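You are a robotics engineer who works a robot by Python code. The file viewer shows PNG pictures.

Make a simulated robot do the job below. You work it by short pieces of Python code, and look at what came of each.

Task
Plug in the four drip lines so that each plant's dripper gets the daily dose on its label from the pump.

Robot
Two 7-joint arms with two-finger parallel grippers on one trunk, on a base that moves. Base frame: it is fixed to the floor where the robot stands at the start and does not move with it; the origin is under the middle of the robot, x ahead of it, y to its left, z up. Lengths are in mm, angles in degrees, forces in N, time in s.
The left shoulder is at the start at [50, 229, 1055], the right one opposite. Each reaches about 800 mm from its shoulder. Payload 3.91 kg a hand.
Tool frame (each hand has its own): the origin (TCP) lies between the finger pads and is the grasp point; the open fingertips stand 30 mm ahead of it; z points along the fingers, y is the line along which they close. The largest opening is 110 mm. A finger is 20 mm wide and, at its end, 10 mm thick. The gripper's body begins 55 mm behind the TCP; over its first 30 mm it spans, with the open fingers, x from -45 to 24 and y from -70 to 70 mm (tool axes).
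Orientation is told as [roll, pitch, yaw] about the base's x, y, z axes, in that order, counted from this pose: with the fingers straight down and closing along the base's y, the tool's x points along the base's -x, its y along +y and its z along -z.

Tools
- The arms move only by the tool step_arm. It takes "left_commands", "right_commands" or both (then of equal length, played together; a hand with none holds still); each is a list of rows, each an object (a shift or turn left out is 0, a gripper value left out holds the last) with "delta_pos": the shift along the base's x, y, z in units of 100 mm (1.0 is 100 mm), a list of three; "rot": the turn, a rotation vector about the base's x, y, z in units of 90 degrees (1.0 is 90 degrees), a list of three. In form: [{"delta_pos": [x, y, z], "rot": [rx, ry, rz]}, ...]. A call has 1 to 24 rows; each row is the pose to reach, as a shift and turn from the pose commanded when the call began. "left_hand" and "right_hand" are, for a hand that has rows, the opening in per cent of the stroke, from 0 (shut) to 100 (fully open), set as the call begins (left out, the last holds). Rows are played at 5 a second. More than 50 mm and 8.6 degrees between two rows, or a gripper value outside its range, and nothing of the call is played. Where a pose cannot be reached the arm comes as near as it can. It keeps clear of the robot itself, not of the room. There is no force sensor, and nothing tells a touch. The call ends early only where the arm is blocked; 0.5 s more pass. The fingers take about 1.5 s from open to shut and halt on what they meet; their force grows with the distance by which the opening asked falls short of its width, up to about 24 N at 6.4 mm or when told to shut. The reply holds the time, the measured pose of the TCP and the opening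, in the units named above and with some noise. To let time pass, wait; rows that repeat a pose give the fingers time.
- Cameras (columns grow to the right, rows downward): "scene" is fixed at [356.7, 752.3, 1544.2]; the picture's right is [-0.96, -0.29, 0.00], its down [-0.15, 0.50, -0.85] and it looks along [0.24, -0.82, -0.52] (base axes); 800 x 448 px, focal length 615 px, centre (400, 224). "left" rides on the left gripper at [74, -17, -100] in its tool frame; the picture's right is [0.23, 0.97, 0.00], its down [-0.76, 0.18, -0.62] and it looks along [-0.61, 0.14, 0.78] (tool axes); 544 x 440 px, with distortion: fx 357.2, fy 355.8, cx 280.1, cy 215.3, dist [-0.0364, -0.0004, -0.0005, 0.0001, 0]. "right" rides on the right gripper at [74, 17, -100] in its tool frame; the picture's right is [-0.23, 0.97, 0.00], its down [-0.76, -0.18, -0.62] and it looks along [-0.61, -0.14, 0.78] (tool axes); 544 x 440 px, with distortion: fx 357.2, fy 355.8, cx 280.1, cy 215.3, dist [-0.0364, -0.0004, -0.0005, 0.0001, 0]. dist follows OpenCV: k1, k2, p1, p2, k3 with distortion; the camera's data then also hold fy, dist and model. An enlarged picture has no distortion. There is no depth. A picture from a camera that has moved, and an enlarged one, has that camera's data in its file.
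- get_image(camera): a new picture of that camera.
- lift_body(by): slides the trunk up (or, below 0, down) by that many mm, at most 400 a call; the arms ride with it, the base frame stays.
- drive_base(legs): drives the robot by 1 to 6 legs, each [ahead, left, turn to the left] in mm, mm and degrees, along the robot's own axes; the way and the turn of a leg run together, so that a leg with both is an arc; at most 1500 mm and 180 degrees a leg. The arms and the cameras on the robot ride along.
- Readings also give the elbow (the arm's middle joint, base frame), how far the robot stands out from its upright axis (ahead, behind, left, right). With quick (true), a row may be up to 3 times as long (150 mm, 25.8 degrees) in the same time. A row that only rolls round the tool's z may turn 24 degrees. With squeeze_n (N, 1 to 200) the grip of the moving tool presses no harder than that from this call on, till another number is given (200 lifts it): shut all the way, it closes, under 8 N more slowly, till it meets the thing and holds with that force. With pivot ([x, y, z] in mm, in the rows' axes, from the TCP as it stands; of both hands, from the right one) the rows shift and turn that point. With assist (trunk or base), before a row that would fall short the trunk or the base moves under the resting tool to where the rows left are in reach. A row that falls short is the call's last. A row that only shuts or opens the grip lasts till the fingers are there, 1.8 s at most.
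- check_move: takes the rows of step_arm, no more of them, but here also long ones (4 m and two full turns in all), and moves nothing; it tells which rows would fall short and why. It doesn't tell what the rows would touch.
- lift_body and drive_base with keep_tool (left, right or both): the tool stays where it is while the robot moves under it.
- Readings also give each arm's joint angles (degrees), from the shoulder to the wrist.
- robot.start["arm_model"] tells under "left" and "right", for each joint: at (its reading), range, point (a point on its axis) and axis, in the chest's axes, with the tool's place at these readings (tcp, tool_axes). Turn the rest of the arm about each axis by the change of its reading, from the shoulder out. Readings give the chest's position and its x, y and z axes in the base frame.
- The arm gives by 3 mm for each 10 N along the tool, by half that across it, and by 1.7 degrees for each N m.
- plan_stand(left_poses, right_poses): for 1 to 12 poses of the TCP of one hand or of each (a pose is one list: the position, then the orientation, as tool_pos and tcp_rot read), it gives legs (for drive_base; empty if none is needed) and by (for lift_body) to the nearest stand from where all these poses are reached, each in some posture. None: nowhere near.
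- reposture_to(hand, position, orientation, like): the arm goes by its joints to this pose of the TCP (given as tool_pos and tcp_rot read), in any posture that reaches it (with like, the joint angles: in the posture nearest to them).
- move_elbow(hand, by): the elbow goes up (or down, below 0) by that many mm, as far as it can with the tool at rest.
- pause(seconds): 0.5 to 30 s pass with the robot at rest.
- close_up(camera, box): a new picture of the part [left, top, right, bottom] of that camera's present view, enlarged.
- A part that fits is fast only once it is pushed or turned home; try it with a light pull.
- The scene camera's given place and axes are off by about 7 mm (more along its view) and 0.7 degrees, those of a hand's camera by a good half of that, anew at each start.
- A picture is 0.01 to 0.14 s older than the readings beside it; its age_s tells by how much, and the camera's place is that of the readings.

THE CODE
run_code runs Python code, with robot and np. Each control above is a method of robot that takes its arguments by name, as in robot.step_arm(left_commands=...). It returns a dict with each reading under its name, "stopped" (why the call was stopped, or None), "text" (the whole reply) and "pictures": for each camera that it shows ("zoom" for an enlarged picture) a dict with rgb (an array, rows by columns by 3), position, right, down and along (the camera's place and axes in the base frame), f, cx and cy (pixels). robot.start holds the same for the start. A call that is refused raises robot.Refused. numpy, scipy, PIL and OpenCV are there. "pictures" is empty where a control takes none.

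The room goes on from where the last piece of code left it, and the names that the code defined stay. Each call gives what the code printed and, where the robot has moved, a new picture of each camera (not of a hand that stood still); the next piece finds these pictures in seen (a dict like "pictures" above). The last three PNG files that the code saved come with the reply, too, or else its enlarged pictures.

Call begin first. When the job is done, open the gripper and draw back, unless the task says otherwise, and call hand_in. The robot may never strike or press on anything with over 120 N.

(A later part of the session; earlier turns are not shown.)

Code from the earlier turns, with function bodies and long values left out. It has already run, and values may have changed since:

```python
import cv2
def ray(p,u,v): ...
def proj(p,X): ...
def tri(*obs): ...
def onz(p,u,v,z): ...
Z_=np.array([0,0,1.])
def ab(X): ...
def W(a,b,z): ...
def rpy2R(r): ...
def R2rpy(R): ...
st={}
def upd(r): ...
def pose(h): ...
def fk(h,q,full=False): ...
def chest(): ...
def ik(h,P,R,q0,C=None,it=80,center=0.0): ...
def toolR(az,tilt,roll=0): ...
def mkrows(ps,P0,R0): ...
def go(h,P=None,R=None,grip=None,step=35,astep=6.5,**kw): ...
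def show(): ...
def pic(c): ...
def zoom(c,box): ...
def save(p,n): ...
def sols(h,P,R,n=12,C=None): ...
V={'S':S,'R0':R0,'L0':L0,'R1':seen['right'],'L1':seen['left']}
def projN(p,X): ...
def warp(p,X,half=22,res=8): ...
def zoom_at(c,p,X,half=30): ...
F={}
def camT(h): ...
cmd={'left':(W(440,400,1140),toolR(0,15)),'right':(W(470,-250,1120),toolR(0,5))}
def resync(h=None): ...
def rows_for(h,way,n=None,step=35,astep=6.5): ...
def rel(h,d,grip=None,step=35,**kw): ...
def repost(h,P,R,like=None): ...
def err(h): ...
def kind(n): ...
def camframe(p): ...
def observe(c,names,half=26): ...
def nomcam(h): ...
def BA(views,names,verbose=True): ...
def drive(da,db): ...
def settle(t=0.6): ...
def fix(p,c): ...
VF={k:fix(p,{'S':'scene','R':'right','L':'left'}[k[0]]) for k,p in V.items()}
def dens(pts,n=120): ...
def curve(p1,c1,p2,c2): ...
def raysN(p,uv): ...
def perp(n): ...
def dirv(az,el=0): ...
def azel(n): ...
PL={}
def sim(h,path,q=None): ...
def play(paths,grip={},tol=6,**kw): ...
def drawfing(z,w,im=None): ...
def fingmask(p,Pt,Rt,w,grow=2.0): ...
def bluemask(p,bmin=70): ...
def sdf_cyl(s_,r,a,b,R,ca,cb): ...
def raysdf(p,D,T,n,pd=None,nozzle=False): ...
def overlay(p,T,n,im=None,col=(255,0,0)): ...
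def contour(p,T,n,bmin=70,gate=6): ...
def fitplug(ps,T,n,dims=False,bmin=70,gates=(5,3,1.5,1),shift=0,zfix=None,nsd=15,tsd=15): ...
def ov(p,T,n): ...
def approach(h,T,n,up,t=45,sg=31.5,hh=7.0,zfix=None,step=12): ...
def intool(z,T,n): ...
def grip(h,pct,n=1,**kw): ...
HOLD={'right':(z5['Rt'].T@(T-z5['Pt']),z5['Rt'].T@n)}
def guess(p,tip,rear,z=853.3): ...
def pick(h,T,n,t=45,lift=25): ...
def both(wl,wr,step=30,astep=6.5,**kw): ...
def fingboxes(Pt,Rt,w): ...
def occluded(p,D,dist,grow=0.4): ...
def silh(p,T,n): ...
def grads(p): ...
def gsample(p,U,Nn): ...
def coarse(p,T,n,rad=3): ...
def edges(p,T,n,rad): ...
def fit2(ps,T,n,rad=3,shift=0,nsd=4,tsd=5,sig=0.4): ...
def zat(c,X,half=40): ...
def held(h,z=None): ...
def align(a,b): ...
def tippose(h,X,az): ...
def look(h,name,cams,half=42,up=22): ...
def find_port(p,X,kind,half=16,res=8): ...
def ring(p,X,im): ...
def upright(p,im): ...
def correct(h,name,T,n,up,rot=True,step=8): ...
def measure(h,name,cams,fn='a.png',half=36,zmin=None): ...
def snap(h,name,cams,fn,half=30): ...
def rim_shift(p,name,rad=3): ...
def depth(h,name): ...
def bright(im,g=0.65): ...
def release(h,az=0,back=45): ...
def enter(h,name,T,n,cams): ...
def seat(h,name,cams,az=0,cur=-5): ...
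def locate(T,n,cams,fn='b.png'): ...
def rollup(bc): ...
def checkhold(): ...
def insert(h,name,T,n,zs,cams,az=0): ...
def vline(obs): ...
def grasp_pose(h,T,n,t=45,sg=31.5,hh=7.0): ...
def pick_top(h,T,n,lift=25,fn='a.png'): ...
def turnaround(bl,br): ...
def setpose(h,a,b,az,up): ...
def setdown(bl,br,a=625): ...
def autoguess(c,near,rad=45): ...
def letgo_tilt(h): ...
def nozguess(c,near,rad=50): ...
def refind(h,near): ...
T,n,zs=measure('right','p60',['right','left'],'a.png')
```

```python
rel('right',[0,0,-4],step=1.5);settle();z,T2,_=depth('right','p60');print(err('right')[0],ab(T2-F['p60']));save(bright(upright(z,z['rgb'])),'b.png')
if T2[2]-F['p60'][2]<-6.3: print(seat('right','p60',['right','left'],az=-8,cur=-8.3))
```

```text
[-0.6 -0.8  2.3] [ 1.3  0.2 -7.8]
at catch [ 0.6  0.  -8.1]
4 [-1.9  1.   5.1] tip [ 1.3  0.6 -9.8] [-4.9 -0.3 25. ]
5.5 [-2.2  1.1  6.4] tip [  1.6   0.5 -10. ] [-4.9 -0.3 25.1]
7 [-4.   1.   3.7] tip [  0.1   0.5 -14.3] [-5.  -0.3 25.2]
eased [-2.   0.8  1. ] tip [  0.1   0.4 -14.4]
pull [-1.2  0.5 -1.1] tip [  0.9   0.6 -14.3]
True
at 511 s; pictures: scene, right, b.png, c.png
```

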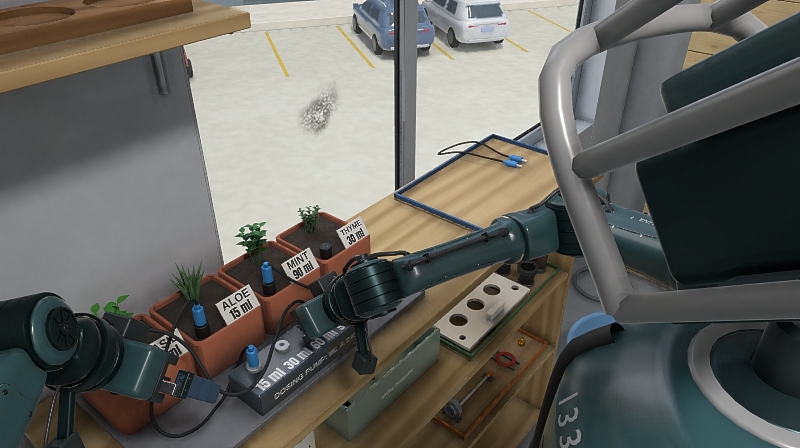

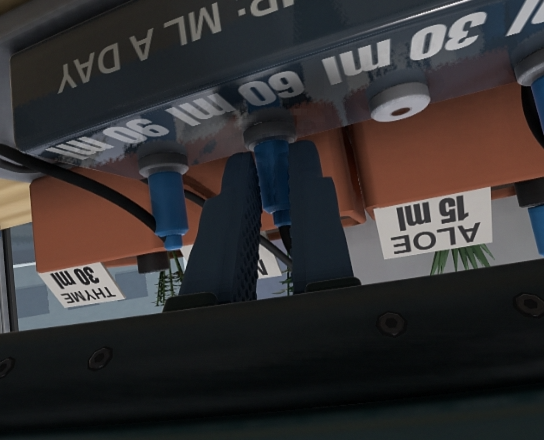

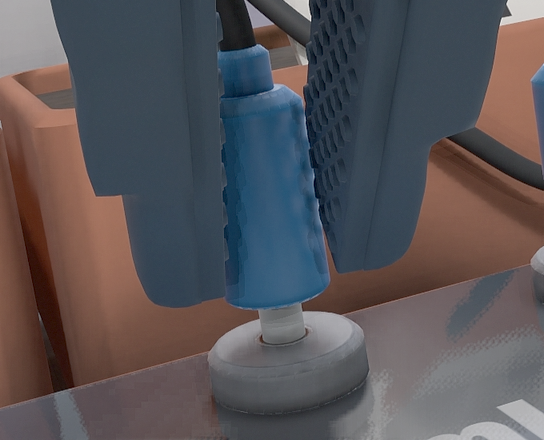

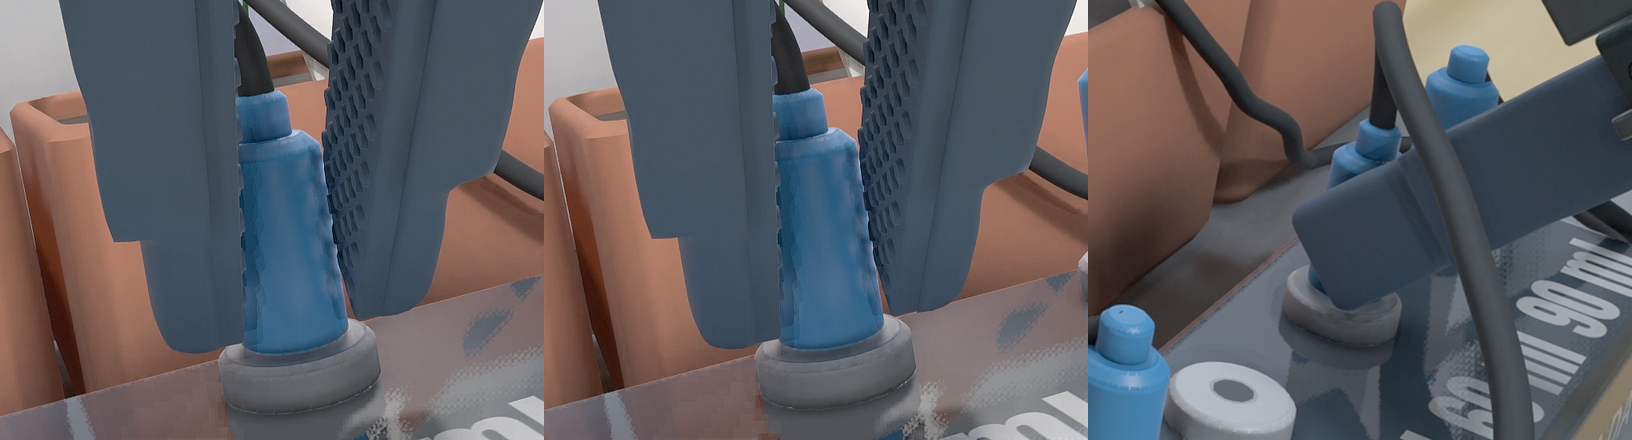

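```python
grip('right',21,2);settle();d=dirv(-8);P=cmd['right'][0]
play({'right':rows_for('right',[(P-d*35+Z_*3,None),(P-d*70+Z_*12+W(0,-15,0),None),(P-d*80+Z_*60+W(0,-60,0),None)],step=8)});HOLD.pop('right');settle()
save(bright(cv2.rotate(pic('left')['rgb'],cv2.ROTATE_180)),'a.png')
both([(W(490,630,1070),toolR(-10,20))],[(W(490,340,1070),toolR(0,20))],grip={'left':20,'right':20});settle()
save(bright(cv2.rotate(pic('right')['rgb'],cv2.ROTATE_180)),'b.png')
drive(0,-880);drive(150,0);show()
save(zoom('scene',[60,220,400,445]),'c.png')
```

```text
STOPPED: stopped in leg 1: the robot was blocked; the commanded pose is now the measured one | clock: 533.9
left_tool_pos: [404.5, -448.6, 1069.1]
left_tcp_rot: [0.2, -20.1, -32.8]
left_gripper_width: 22.5
left_joint angles: [96.5, 40.7, -85.4, 109.2, 80.2, -86.5, 59.1]
left_elbow: [336.4, -117.6, 1208.8]
right_tool_pos: [292.8, -715.7, 1068.6]
right_tcp_rot: [0.1, -20.3, -22.6]
right_gripper_width: 21.8
right_joint angles: [85.4, 40.8, -71.9, 109.5, 72.9, -97.0, 64.1]
right_elbow: [14.7, -
left ab [ 547.2 -255.  1069.3] rpy [0.2, -20.1, -32.8] w 22.5 q [96.5, 40.7, -85.4, 109.2, 80.2, -86.5, 59.1] elbow [ 355.6   23.2 1208.8]
right ab [ 548.8 -544.3 1068.8] rpy [0.1, -20.3, -22.6] w 21.8 q [85.4, 40.8, -71.9, 109.5, 72.9, -97.0, 64.1] elbow [ 357.5 -804.5 1167.1]
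chest [  61.1 -389.5 1181.8] base [-94.9, -384.6, -23.0] t 534.4
at 534 s; pictures: scene, right, left, a.png, b.png, c.png
```

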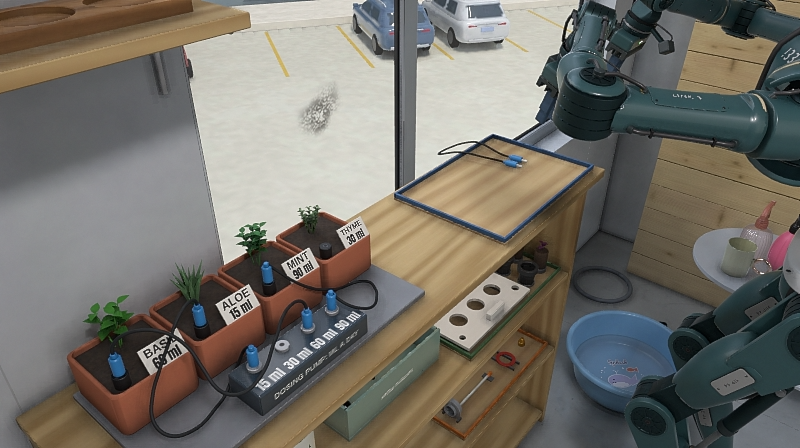

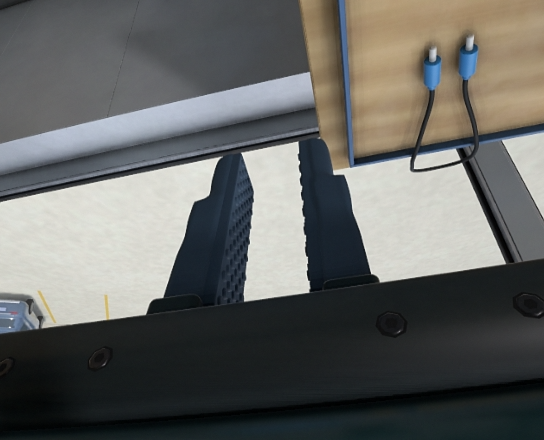

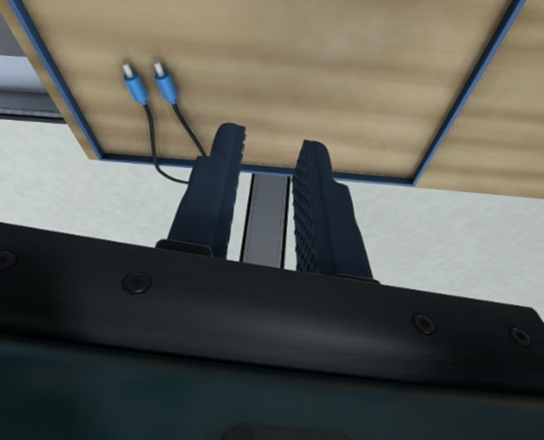

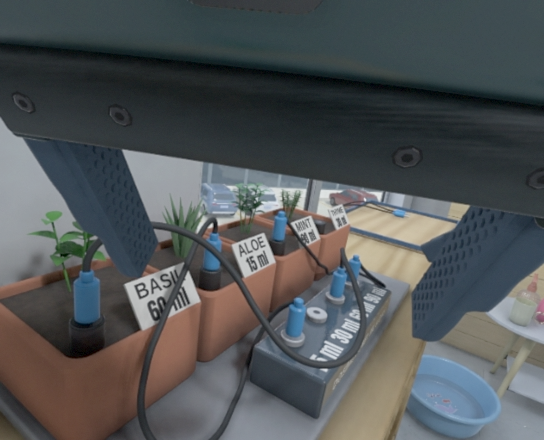

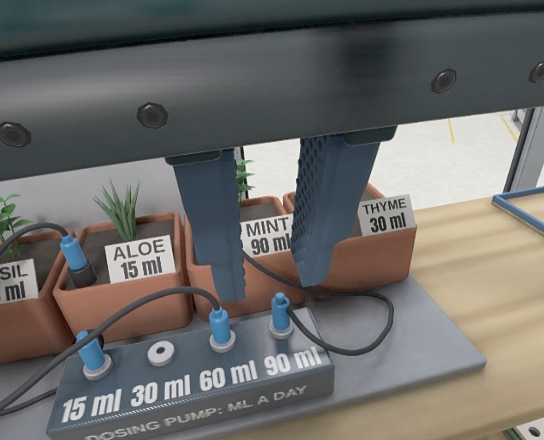

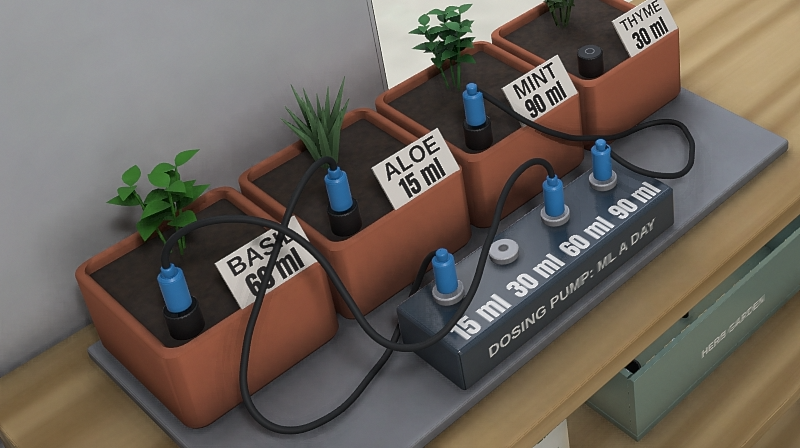

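```python
now=pic('scene');a=V['S']['rgb'][200:448,540:800];b=now['rgb'][200:448,540:800]
save(cv2.resize(np.hstack([a,b]),None,fx=3,fy=3,interpolation=cv2.INTER_CUBIC),'a.png')
print(st['stands out'])
Sf=fix(V['S'],'scene')
for n,u,v in [('rim l',567,340),('rim far',630,311),('rim r',695,370),('rim near',640,402)]:print(n,[ab(onz(Sf,u,v,z)) for z in(100,150)])
p=VF['R1']
for n,u,v in [('rim',215,30),('rim',150,100),('rim',78,25),('foot',63,47)]:print(n,[ab(onz(p,u,v,z)) for z in(0,100,150)])
go('right',W(480,-560,1060),toolR(0,-8,-90),step=30);settle()
save(pic('right'),'b.png');show()
```

```text
[510.0, 295.0, 476.0, 483.0]
rim l [array([ 583.3, -705.7,  100. ]), array([ 564.4, -652.4,  150. ])]
rim far [array([ 479.6, -982.5,  100. ]), array([ 464.3, -919.5,  150. ])]
rim r [array([ 210. , -838.6,  100. ]), array([ 204.1, -780.7,  150. ])]
rim near [array([ 293.9, -601.9,  100. ]), array([ 285. , -552.2,  150. ])]
rim [array([ 447.2, -582.7,    0. ]), array([ 432.1, -562. ,  100. ]), array([ 424.6, -551.7,  150. ])]
rim [array([ 613.1, -883.7,    0. ]), array([ 584.7, -838.9,  100. ]), array([ 570.5, -816.5,  150. ])]
rim [array([  332.3, -1003.5,    -0. ]), array([ 326.5, -949.1,  100. ]), array([ 323.6, -921.9,  150. ])]
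foot [array([  380. , -1088.7,     0. ]), array([  370.4, -1027.4,   100. ]), array([ 365.5, -996.7,  150. ])]
left ab [ 547.9 -256.1 1070.9] rpy [0.2, -20.1, -32.8] w 22.5 q [96.5, 40.7, -85.4, 109.2, 80.2, -86.5, 59.1] elbow [ 355.6   23.2 1208.8]
right ab [ 480.  -559.3 1061.1] rpy [8.1, 0.0, 67.0] w 21.8 q [83.9, 40.8, -69.7, 104.8, 97.2, -110.4, -24.7] elbow [ 357.2 -807.1 1160.2]
chest [  61.  -389.5 1181.8] base [-95.1, -384.5, -23.0] t 538.5
at 538 s; pictures: scene, right, a.png, b.png
```

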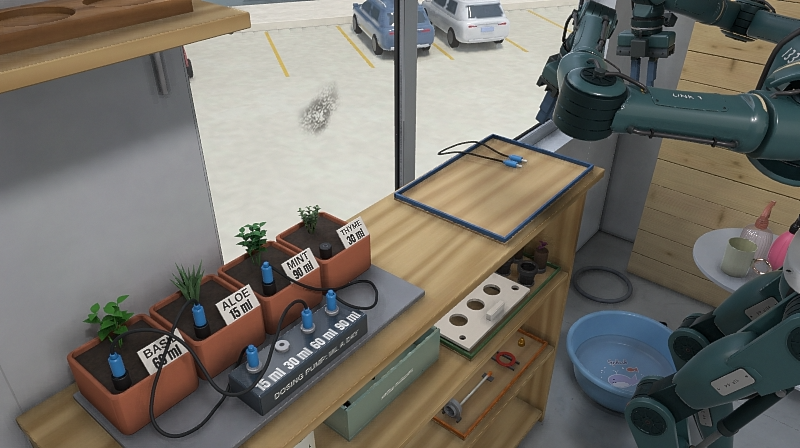

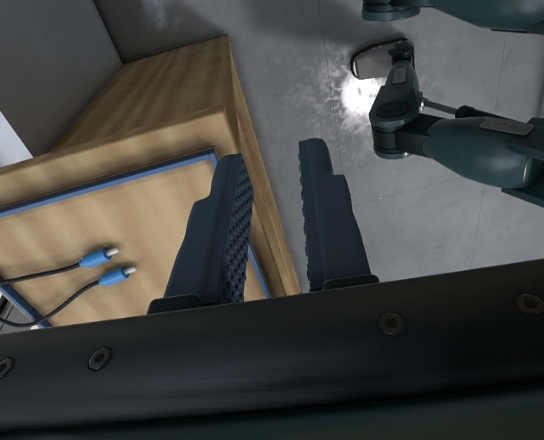

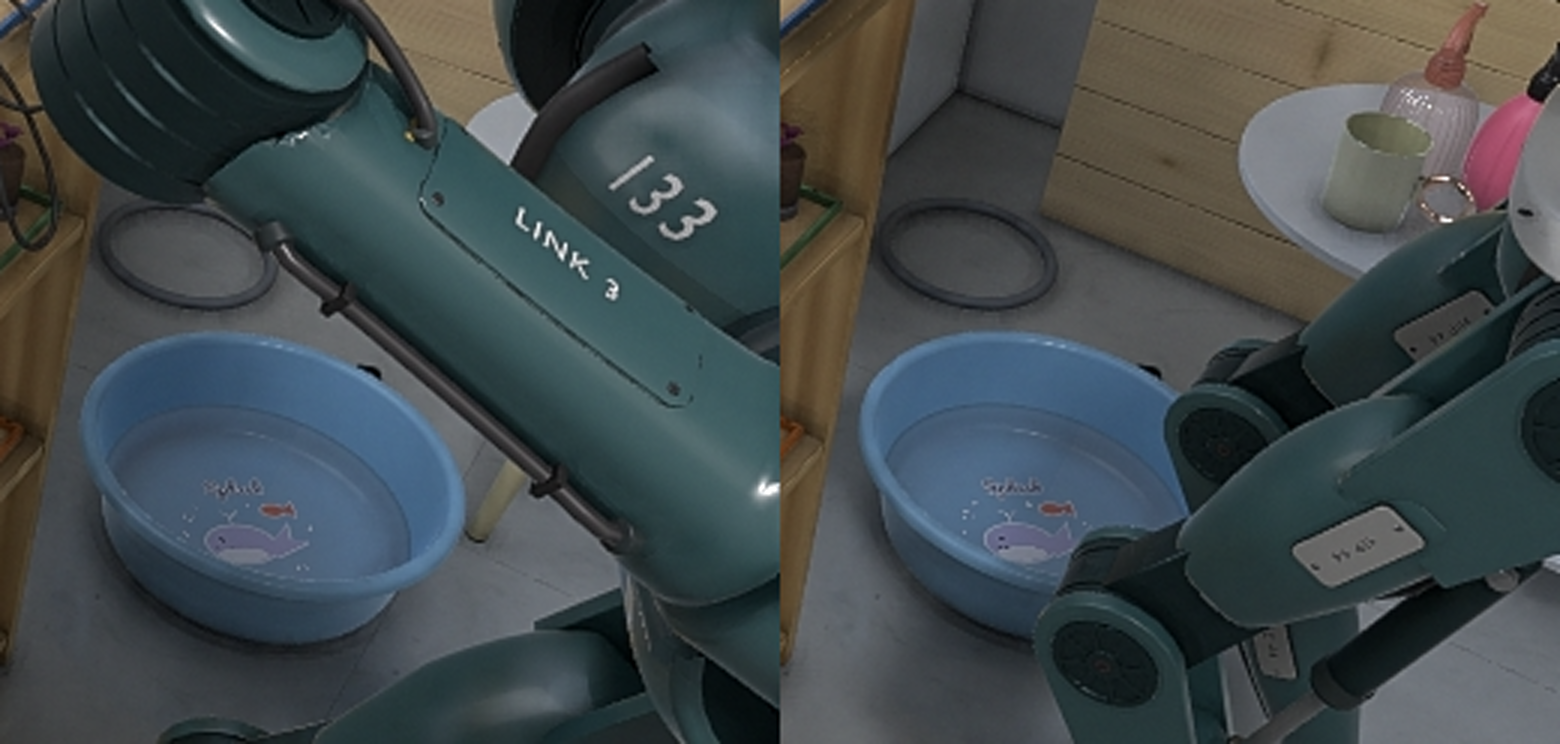

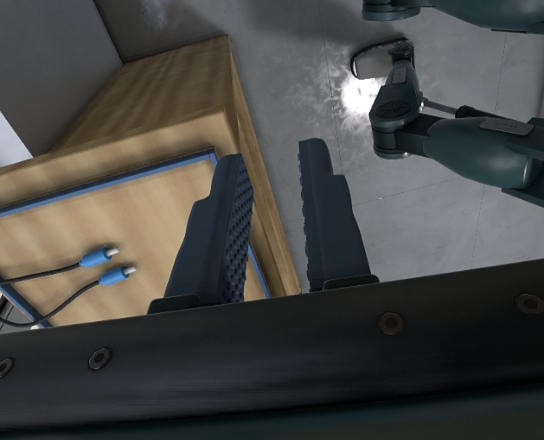

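```python
go('right',W(540,-540,1070),toolR(0,15),step=30)
drive(-10,145);drive(85,0);show()
bx=ab(st['chest position']);print('dist to basin centre',np.hypot(395-bx[0],-760-bx[1]))
both([(W(630,-90,1020),toolR(0,10))],[(W(645,-385,980),toolR(8,3))],step=25);settle()
PL['D1']=locate(W(658.2,-380.1,853.3),dirv(-170),['right'],'b.png')
PL['D2']=locate(W(661.6,-410.5,853.3),dirv(-172),['right'],'c.png')
```

```text
left ab [ 625.6 -105.9 1069.8] rpy [0.3, -20.1, -32.8] w 22.5 q [96.5, 40.7, -85.4, 109.2, 80.2, -86.5, 59.1] elbow [ 439.9  177.9 1211.7]
right ab [ 616.4 -391.6 1070.4] rpy [0.1, -14.8, -23.1] w 21.8 q [83.8, 38.6, -68.7, 107.0, 76.4, -101.8, 63.8] elbow [ 438.8 -645.8 1162.6]
chest [ 139.6 -237.6 1181.1] base [35.9, -272.1, -23.2] t 546.5
dist to basin centre 581.446459799946
located [ 657.4 -378.6  854.6] (-171.7, 1.6) 0.05 [array([-0.,  0.,  0.])]
located [ 662.2 -410.4  852.6] (-172.8, -0.8) 0.05 [array([ 0., -0., -0.])]
at 549 s; pictures: scene, right, left, b.png, c.png
```

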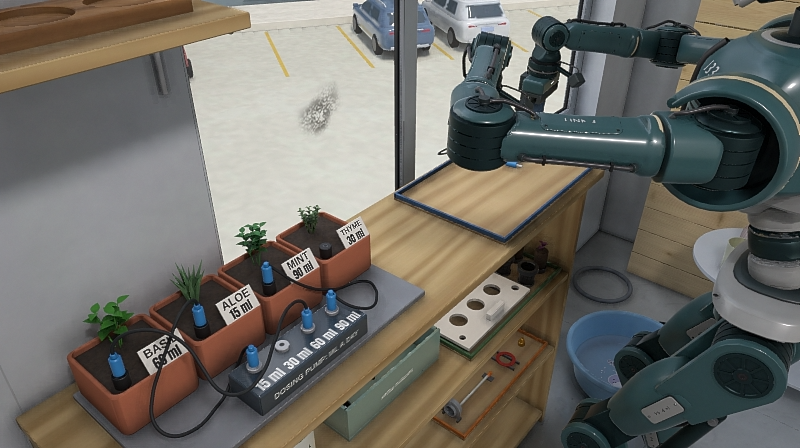

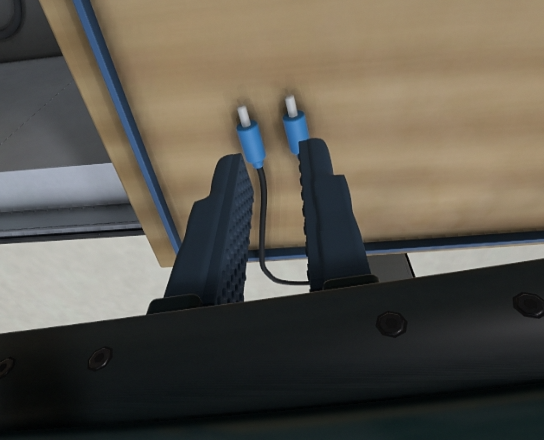

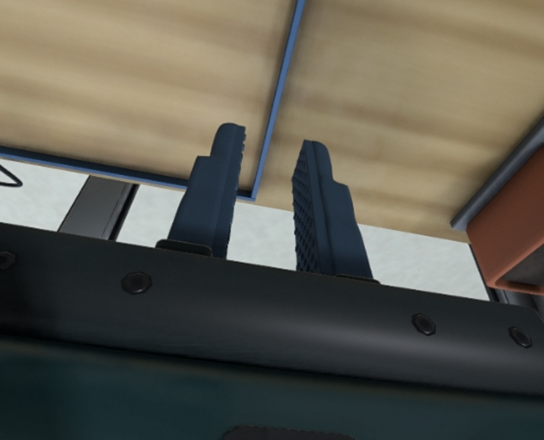

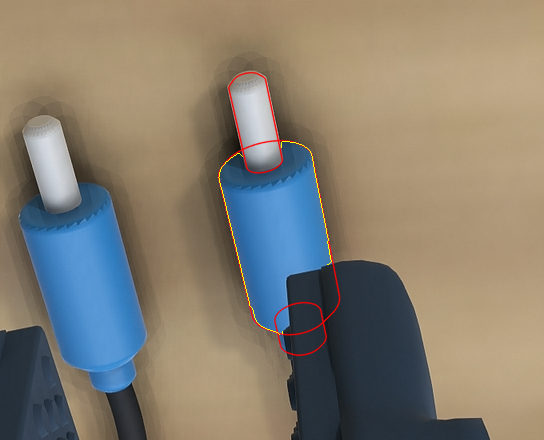

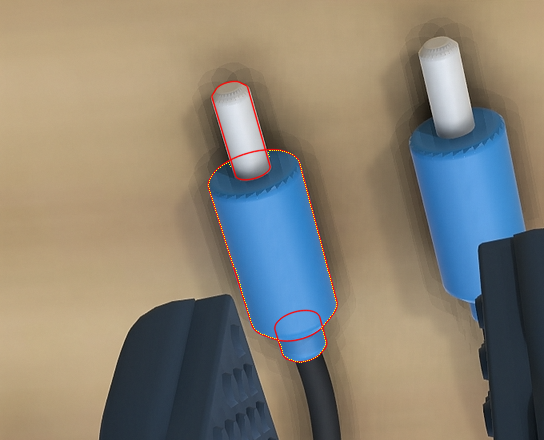

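```python
go('left',W(630,30,1020),toolR(0,10))
flat=lambda T,n:(np.r_[T[:2],853.3],np.r_[n[:2],0]/np.linalg.norm(n[:2]))
if pick_top('right',*flat(*PL['D1'])):
    play({'right':rows_for('right',[(W(660,-225,900),toolR(0,0)),(W(660,-225,883),None)],step=12)});settle()
    d=853.6-(held('right')[0]-held('right')[1]*28)[2];rel('right',Z_*d,step=3);settle()
    T1,n1=held('right');grip('right',21,2);settle();rel('right',[0,0,35],step=8);HOLD.pop('right')
    go('right',W(640,-440,980),toolR(8,3),step=25)
    go('left',W(610,-210,975),toolR(0,3),step=25);settle()
    g1=refind('left',T1-n1*28)
```

```text
plug [ 657.6 -378.9  853.3] (-171.9, -0.1) 0.07
move [ -2.   -0.3 -31.5]
('c', array([-4.9,  0.5, 24.7]), 'tip', array([26.6,  0.5, 25.2]), 'ang xz', 89.1, 'y', 0.0) 0.07 (array([0.4, 1. , 1.2]), array([0.1, 0.2, 0.3]))
('c', array([-4.4, -0.1, 24.3]), 'tip', array([27.1, -0.1, 24.3]), 'ang xz', 90.0, 'y', -0.0) [(88, 0.09)] 13.7
not seen
at 571 s; pictures: scene, right, left, a.png
```

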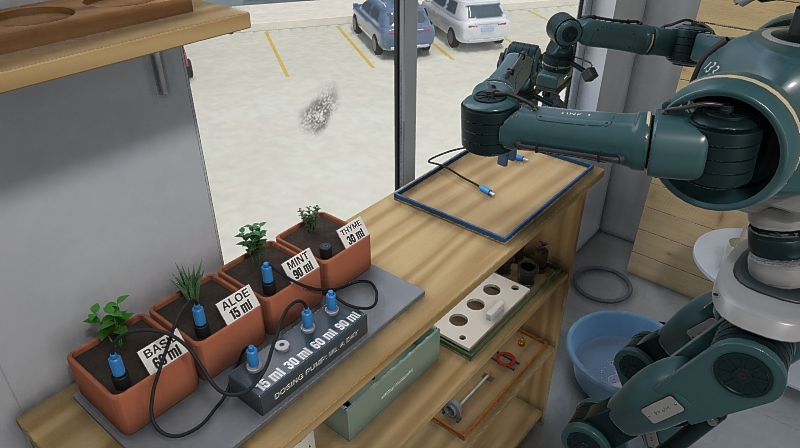

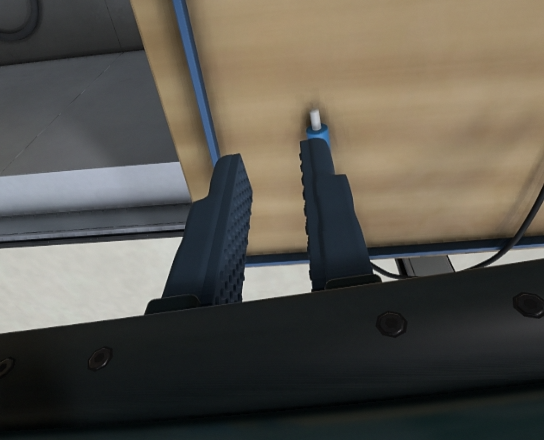

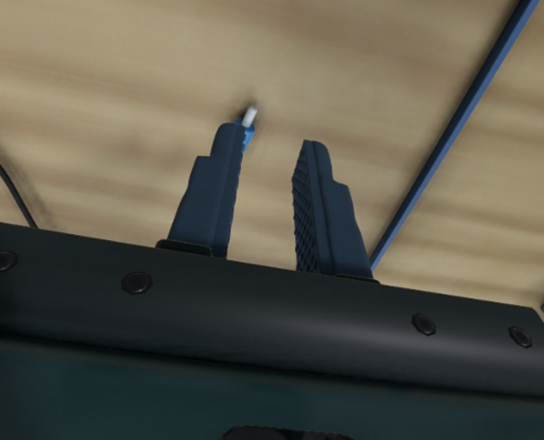

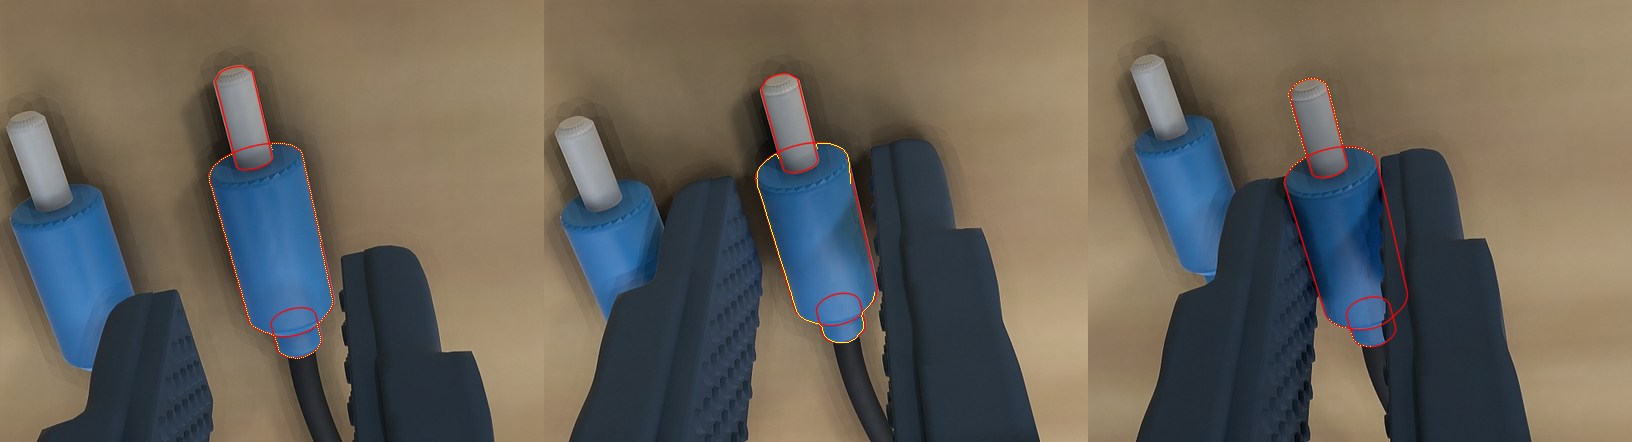

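```python
tipL=onz(fix(seen['left'],'left'),252,109,853.3);print(ab(tipL))
go('left',W(625,-228,965),toolR(-5,3));settle()
g1=refind('left',tipL+dirv(-10)*28)
if g1 and g1[2]<0.12 and pick_top('left',g1[0],g1[1]):
    go('left',W(670,-170,930),toolR(0,0),step=12)
    go('right',W(650,-412,965),toolR(8,3));settle()
    g2=refind('right',W(690,-405,853))
show()
```

```text
[ 635.9 -222.4  853.3]
guess [ 633.8 -219.9  853.3] (166.8, 0.0)
[ 633.8 -220.2  853.3] (166.9, 0.1) 0.05
plug [ 634.3 -220.3  853.3] (166.9, -0.2) 0.06
move [  1.2   0.  -29.9]
('c', array([-3.4,  0.9, 24.2]), 'tip', array([28.1,  0.9, 24.6]), 'ang xz', 89.3, 'y', 0.1) 0.05 (array([-0.6,  0.1,  0.3]), array([-0. , -0. , -0.3]))
('c', array([-3.2, -0.3, 23.8]), 'tip', array([28.3, -0.1, 23.8]), 'ang xz', 89.9, 'y', 0.4) [(102, 0.05)] 13.6
guess [ 662.4 -404.8  853.3] (-177.3, 0.0)
[ 662.9 -393.4  853.3] (157.6, 0.0) 0.39
left ab [ 668.9 -170.6  930.6] rpy [-0.2, 0.0, -23.1] w 13.6 q [82.8, 18.6, -90.3, 74.6, 84.1, -85.6, 56.6] elbow [ 489.7   68.5 1144.2]
right ab [ 649.2 -414.7  965.5] rpy [0.1, -2.9, -15.0] w 22.7 q [75.0, 36.5, -73.7, 90.9, 76.1, -95.0, 43.3] elbow [ 437.6 -637.6 1120.9]
chest [ 138.7 -236.8 1183.5] base [35.9, -272.1, -23.2] t 582.8
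at 585 s; pictures: scene, right, left, a.png, b.png
```

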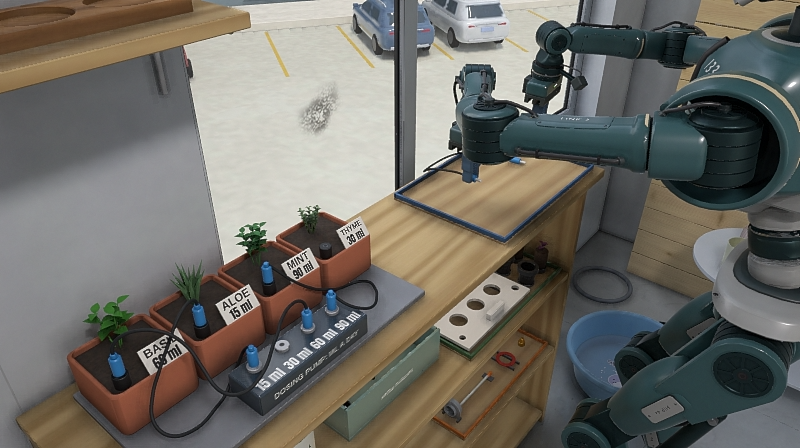

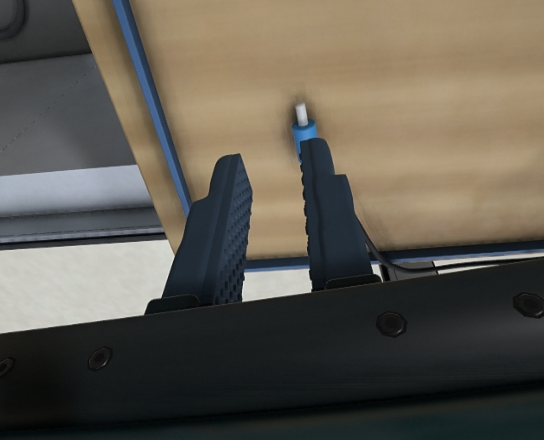

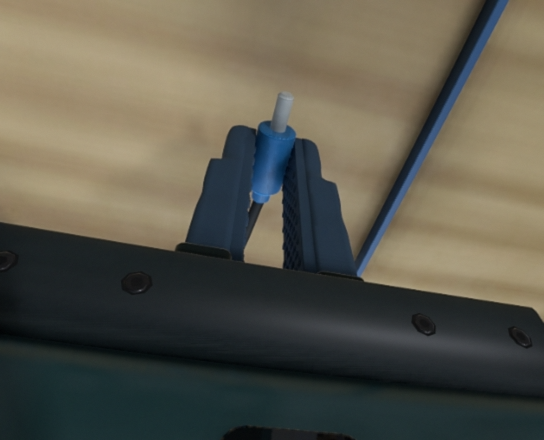

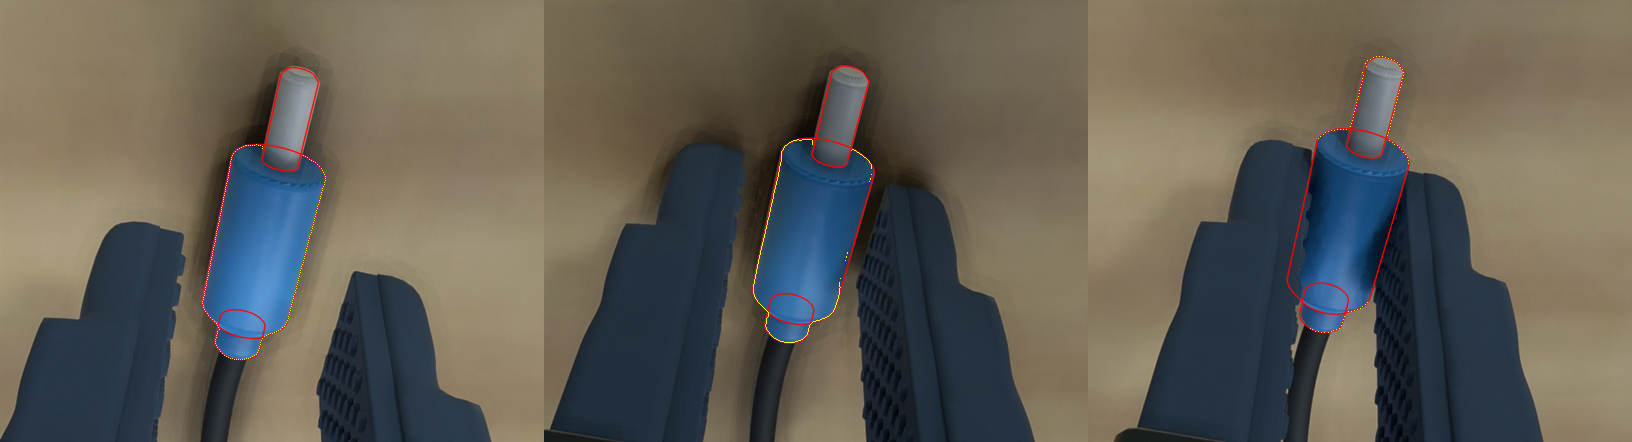

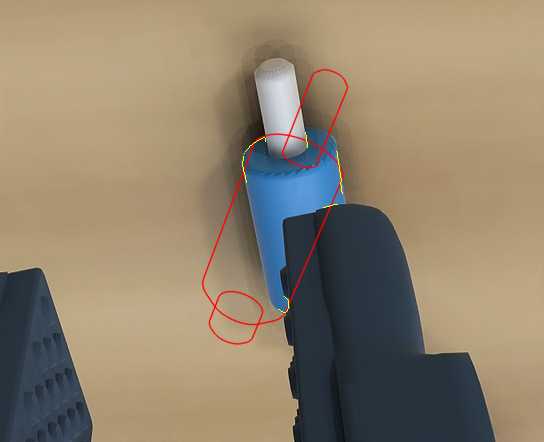

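```python
go('right',W(662,-397,955),toolR(8,3));settle()
g2=refind('right',W(690,-403,853))
if g2 and g2[2]<0.12 and pick_top('right',g2[0],g2[1]):
    both([(W(670,-150,1000),toolR(0,5)),(W(650,-125,1070),toolR(0,20))],[(W(675,-380,1000),toolR(5,5)),(W(650,-345,1070),toolR(0,20))],step=20,astep=5)
    drive(-135,0)
    both([(W(495,-125,1070),toolR(0,20,90)),(W(475,-125,1060),toolR(0,10,180))],[(W(495,-345,1070),toolR(0,20,-90)),(W(475,-345,1060),toolR(0,10,-180))])
    both([(W(475,-140,950),toolR(-8,5,180))],[(W(475,-345,950),toolR(8,5,-180))],step=20);settle(1)
show()
```

```text
guess [ 661.  -393.2  853.3] (-174.3, 0.0)
[ 659.6 -391.6  853.4] (-172.9, 0.2) 0.07
plug [ 659.  -388.2  853.3] (-173.0, -0.0) 0.05
move [ -2.2   4.  -31.8]
('c', array([-3.5,  1.2, 22.3]), 'tip', array([28. ,  1.2, 21.5]), 'ang xz', 91.5, 'y', 0.0) 0.06 (array([ 2., -0.,  1.]), array([-0.1, -0.3,  0. ]))
('c', array([-3.4,  0.1, 22.2]), 'tip', array([28.1,  0.1, 21.6]), 'ang xz', 91.0, 'y', -0.1) [(91, 0.06)] 13.7
left ab [ 473.6 -140.9  950.4] rpy [0.1, 5.3, 149.1] w 13.7 q [90.5, 31.2, -96.8, 100.4, 84.5, -81.0, -117.8] elbow [ 331.7  134.7 1175.5]
right ab [ 472.5 -345.9  950.7] rpy [0.0, 5.0, 165.1] w 13.7 q [83.9, 32.6, -88.7, 100.5, 80.3, -86.5, -120.3] elbow [ 323.5 -616.4 1146.8]
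chest [   5.7 -238.1 1175.4] base [-90.3, -220.6, -23.3] t 616.0
at 616 s; pictures: scene, right, left, b.png, a.png
```

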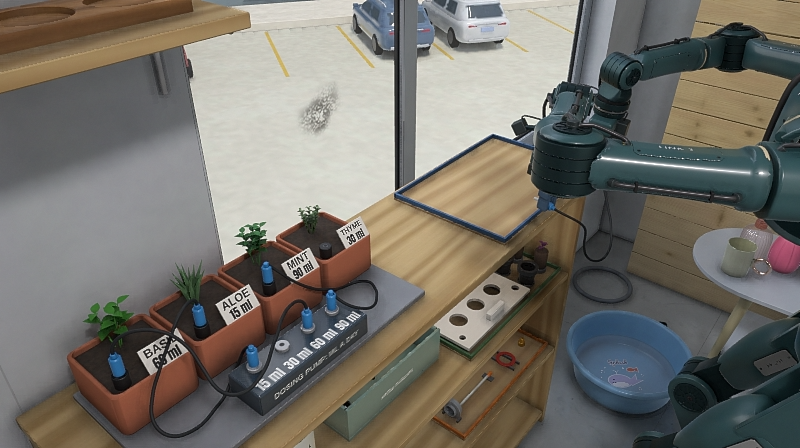

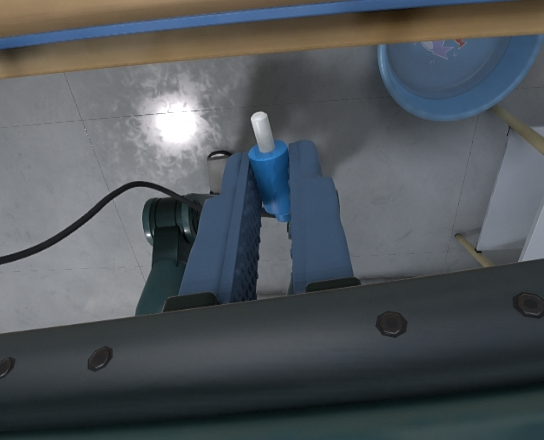

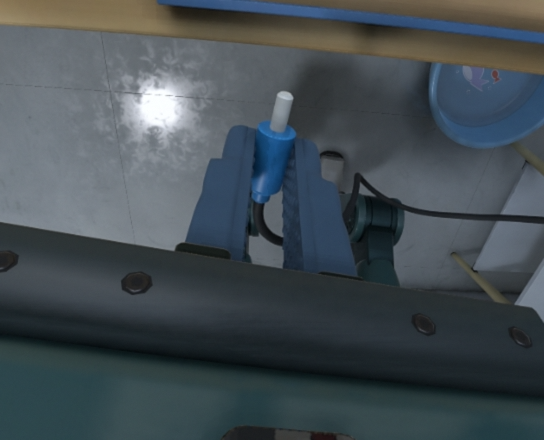

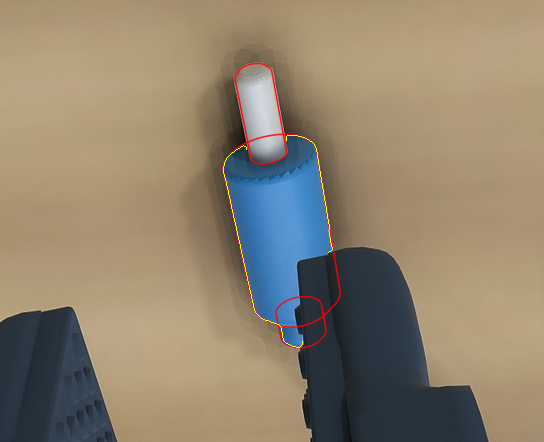

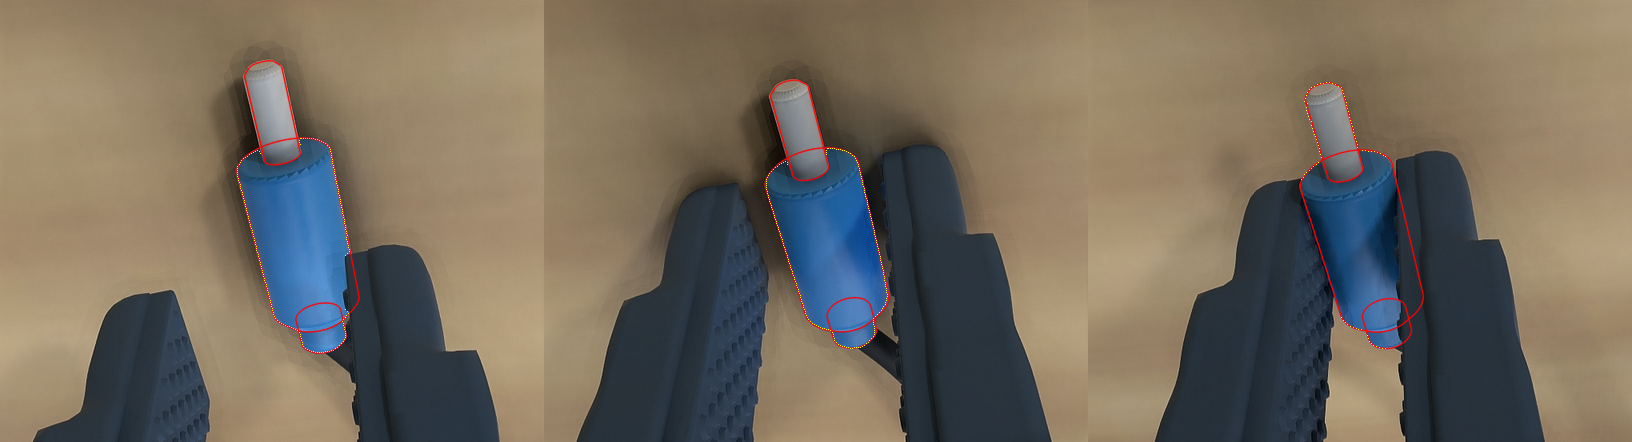

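```python
drive(50,0)
both([setpose('left',585,-130,-8,45),setpose('left',625,-110,-8,30)],[setpose('right',585,-330,0,45),setpose('right',628,-330,-5,7)],step=12);settle()
def putdown_tilt(h,az):
    d=853.6-(held(h)[0]-held(h)[1]*28)[2];rel(h,Z_*d,step=3);settle()
    T,n=held(h);grip(h,21,2);settle();rel(h,[0,0,30],step=8);HOLD.pop(h)
    c=T-n*28;c[2]=853.3;n=dirv(az);P,R=grasp_pose(h,c+n*28,n);go(h,P+Z_*70,R,step=15,astep=5);settle()
    return refind(h,c)
g=putdown_tilt('right',-15)
```

```text
guess [ 655.8 -318.7  853.3] (-6.9, 0.0)
[ 655.4 -315.7  853.3] (-5.3, 0.1) 0.04
at 632 s; pictures: scene, right, left, b.png
```

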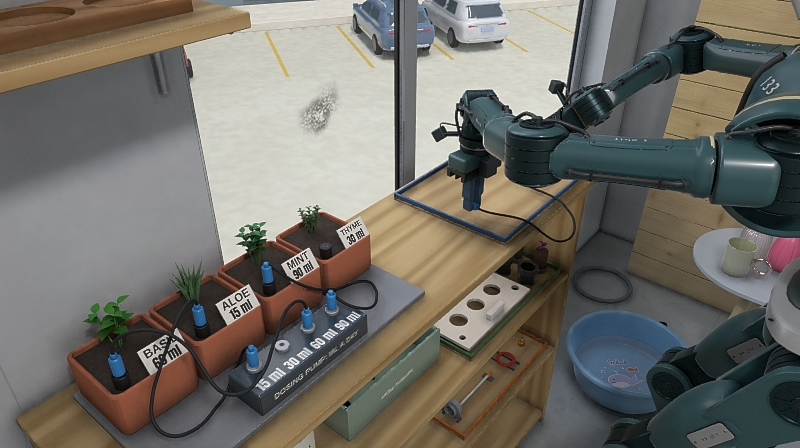

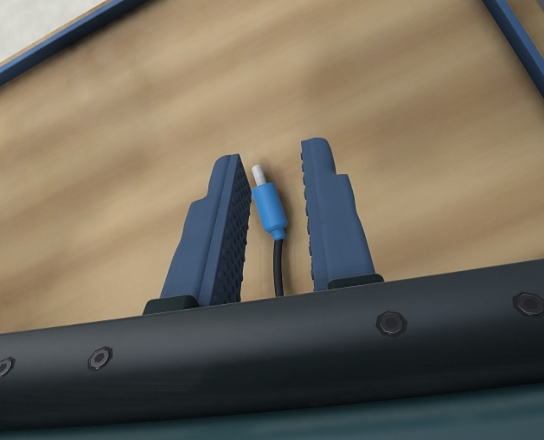

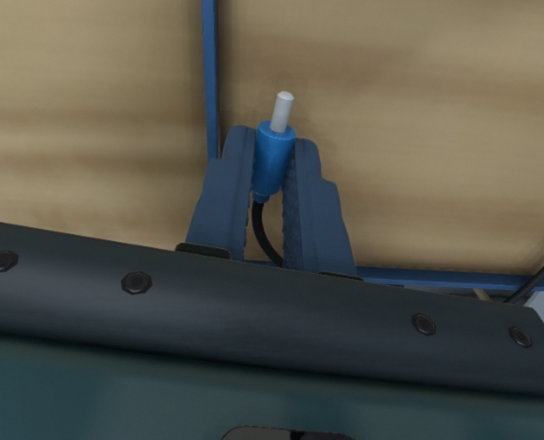

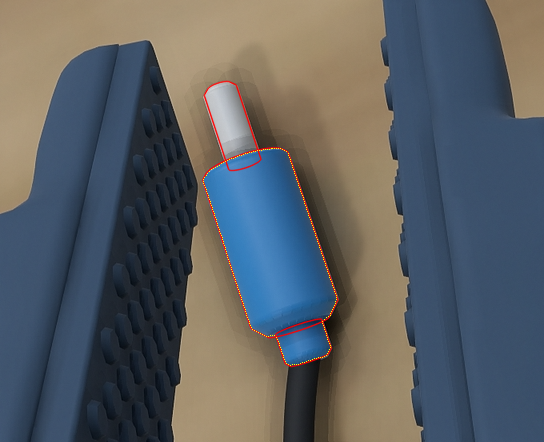

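```python
g=refind('right',g[0]-g[1]*28);T,n,_=g;P,R=grasp_pose('right',T,n);go('right',P+Z_*32,R,step=15);settle()
T,n=pick('right',T,n)
if 12<st['right_gripper_width']<15:
    go('right',W(580,-375,935),toolR(25,45,-180),step=12,astep=4)
    play({'left':rows_for('left',[setpose('left',620,-140,30,30),setpose('left',620,-140,30,6)],step=12)});settle()
    g=putdown_tilt('left',32)
show()
```

```text
guess [ 656.7 -310.4  853.3] (-6.9, 0.0)
[ 655.9 -308.6  853.3] (-5.4, 0.1) 0.05
plug [ 655.5 -304.5  856.1] (-5.7, 2.4) 0.06 257 move [  0.4   4.1 -23.1]
plug [ 655.9 -301.5  856. ] (-5.6, 3.2) 0.07 269 move [ 1.   2.3 -8. ]
('c', array([-5.9, -2.6, 25.6]), 'tip', array([17.4, -2.6, 46.7]), 'ang xz', 47.8, 'y', 0.2) 0.06 (array([-0.4,  1.7,  0.1]), array([ 0.1, -0.3,  0.2]))
not closing
left ab [ 622.8 -109.9  906.8] rpy [-0.2, -0.1, 149.1] w 13.6 q [84.3, 21.7, -95.6, 66.5, 88.2, -81.0, -142.6] elbow [ 399.5   83.6 1145.8]
right ab [ 611.5 -296.1  875.5] rpy [-0.4, 44.9, 151.3] w 23.6 q [77.7, 20.1, -105.0, 93.7, 29.3, -71.9, -81.8] elbow [ 393.4 -554.6 1110.1]
chest [  55.7 -238.2 1174. ] base [-41.6, -240.7, -23.2] t 645.9
at 647 s; pictures: scene, right, b.png, a.png
```

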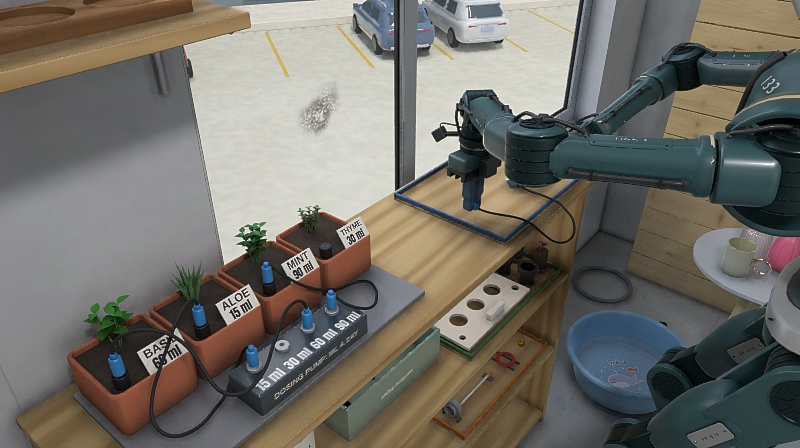

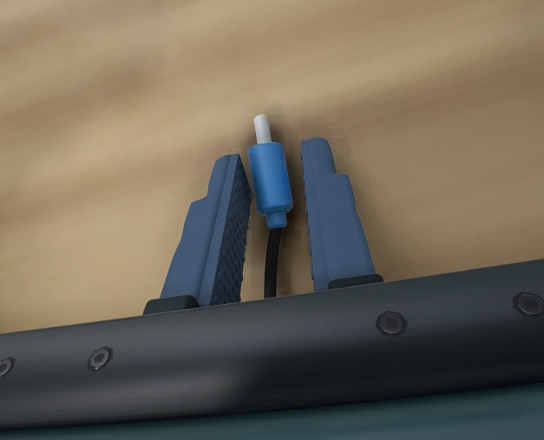

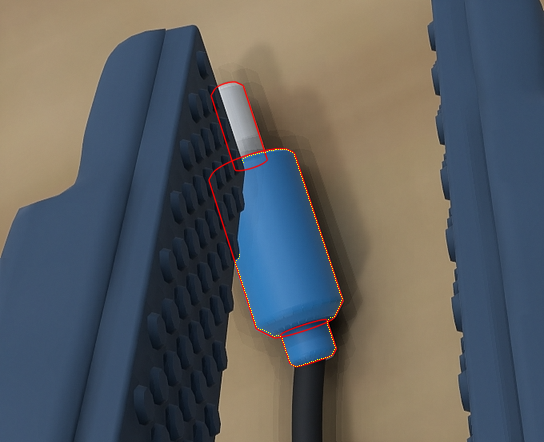

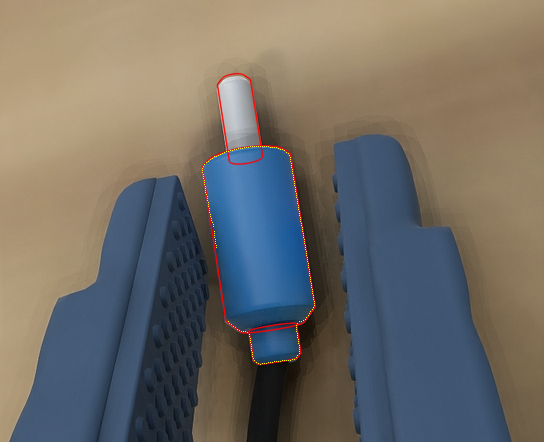

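```python
rel('right',W(0,1.5,-0.8));grip('right',0,3);settle();rel('right',[0,0,25],step=6);settle()
HOLD['right']=(np.array([17.3,-0.3,47.6]),np.array([0.7071,0,0.7071]))
z=zat('right',held('right')[0]-held('right')[1]*25,32);T,n,e=fit2([z],*held('right',z));print(intool(z,T,n),e,st['right_gripper_width']);save(ov(z,T,n),'a.png')
HOLD['right']=(z['Rt'].T@(T-z['Pt']),z['Rt'].T@n)
if 12.8<st['right_gripper_width']<15:
    go('right',W(580,-375,935),toolR(25,45,-180),step=12,astep=4)
    play({'left':rows_for('left',[setpose('left',620,-140,30,30),setpose('left',620,-140,30,6)],step=12)});settle()
    g=putdown_tilt('left',32)
show()
```

```text
('c', array([-5.9, -0.3, 25. ]), 'tip', array([17. , -0.1, 46.6]), 'ang xz', 46.7, 'y', 0.4) [(89, 0.06)] 13.4
guess [ 640.  -131.5  853.3] (48.4, 0.0)
[ 640.7 -132.   853.3] (44.1, 0.1) 0.05
left ab [ 603.4 -149.2  943.4] rpy [0.3, 44.6, -170.9] w 22.5 q [92.5, 15.3, -110.6, 93.7, 49.7, -88.7, -62.0] elbow [ 412.    53.8 1178.3]
right ab [ 579.4 -372.7  934.2] rpy [0.0, 44.8, -177.9] w 13.4 q [89.6, 47.5, -109.9, 113.1, 38.8, -43.7, -113.9] elbow [ 326.3 -684.4 1167.9]
chest [  56.8 -238.  1175.5] base [-41.6, -240.7, -23.2] t 664.3
at 664 s; pictures: scene, right, left, a.png, b.png
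```

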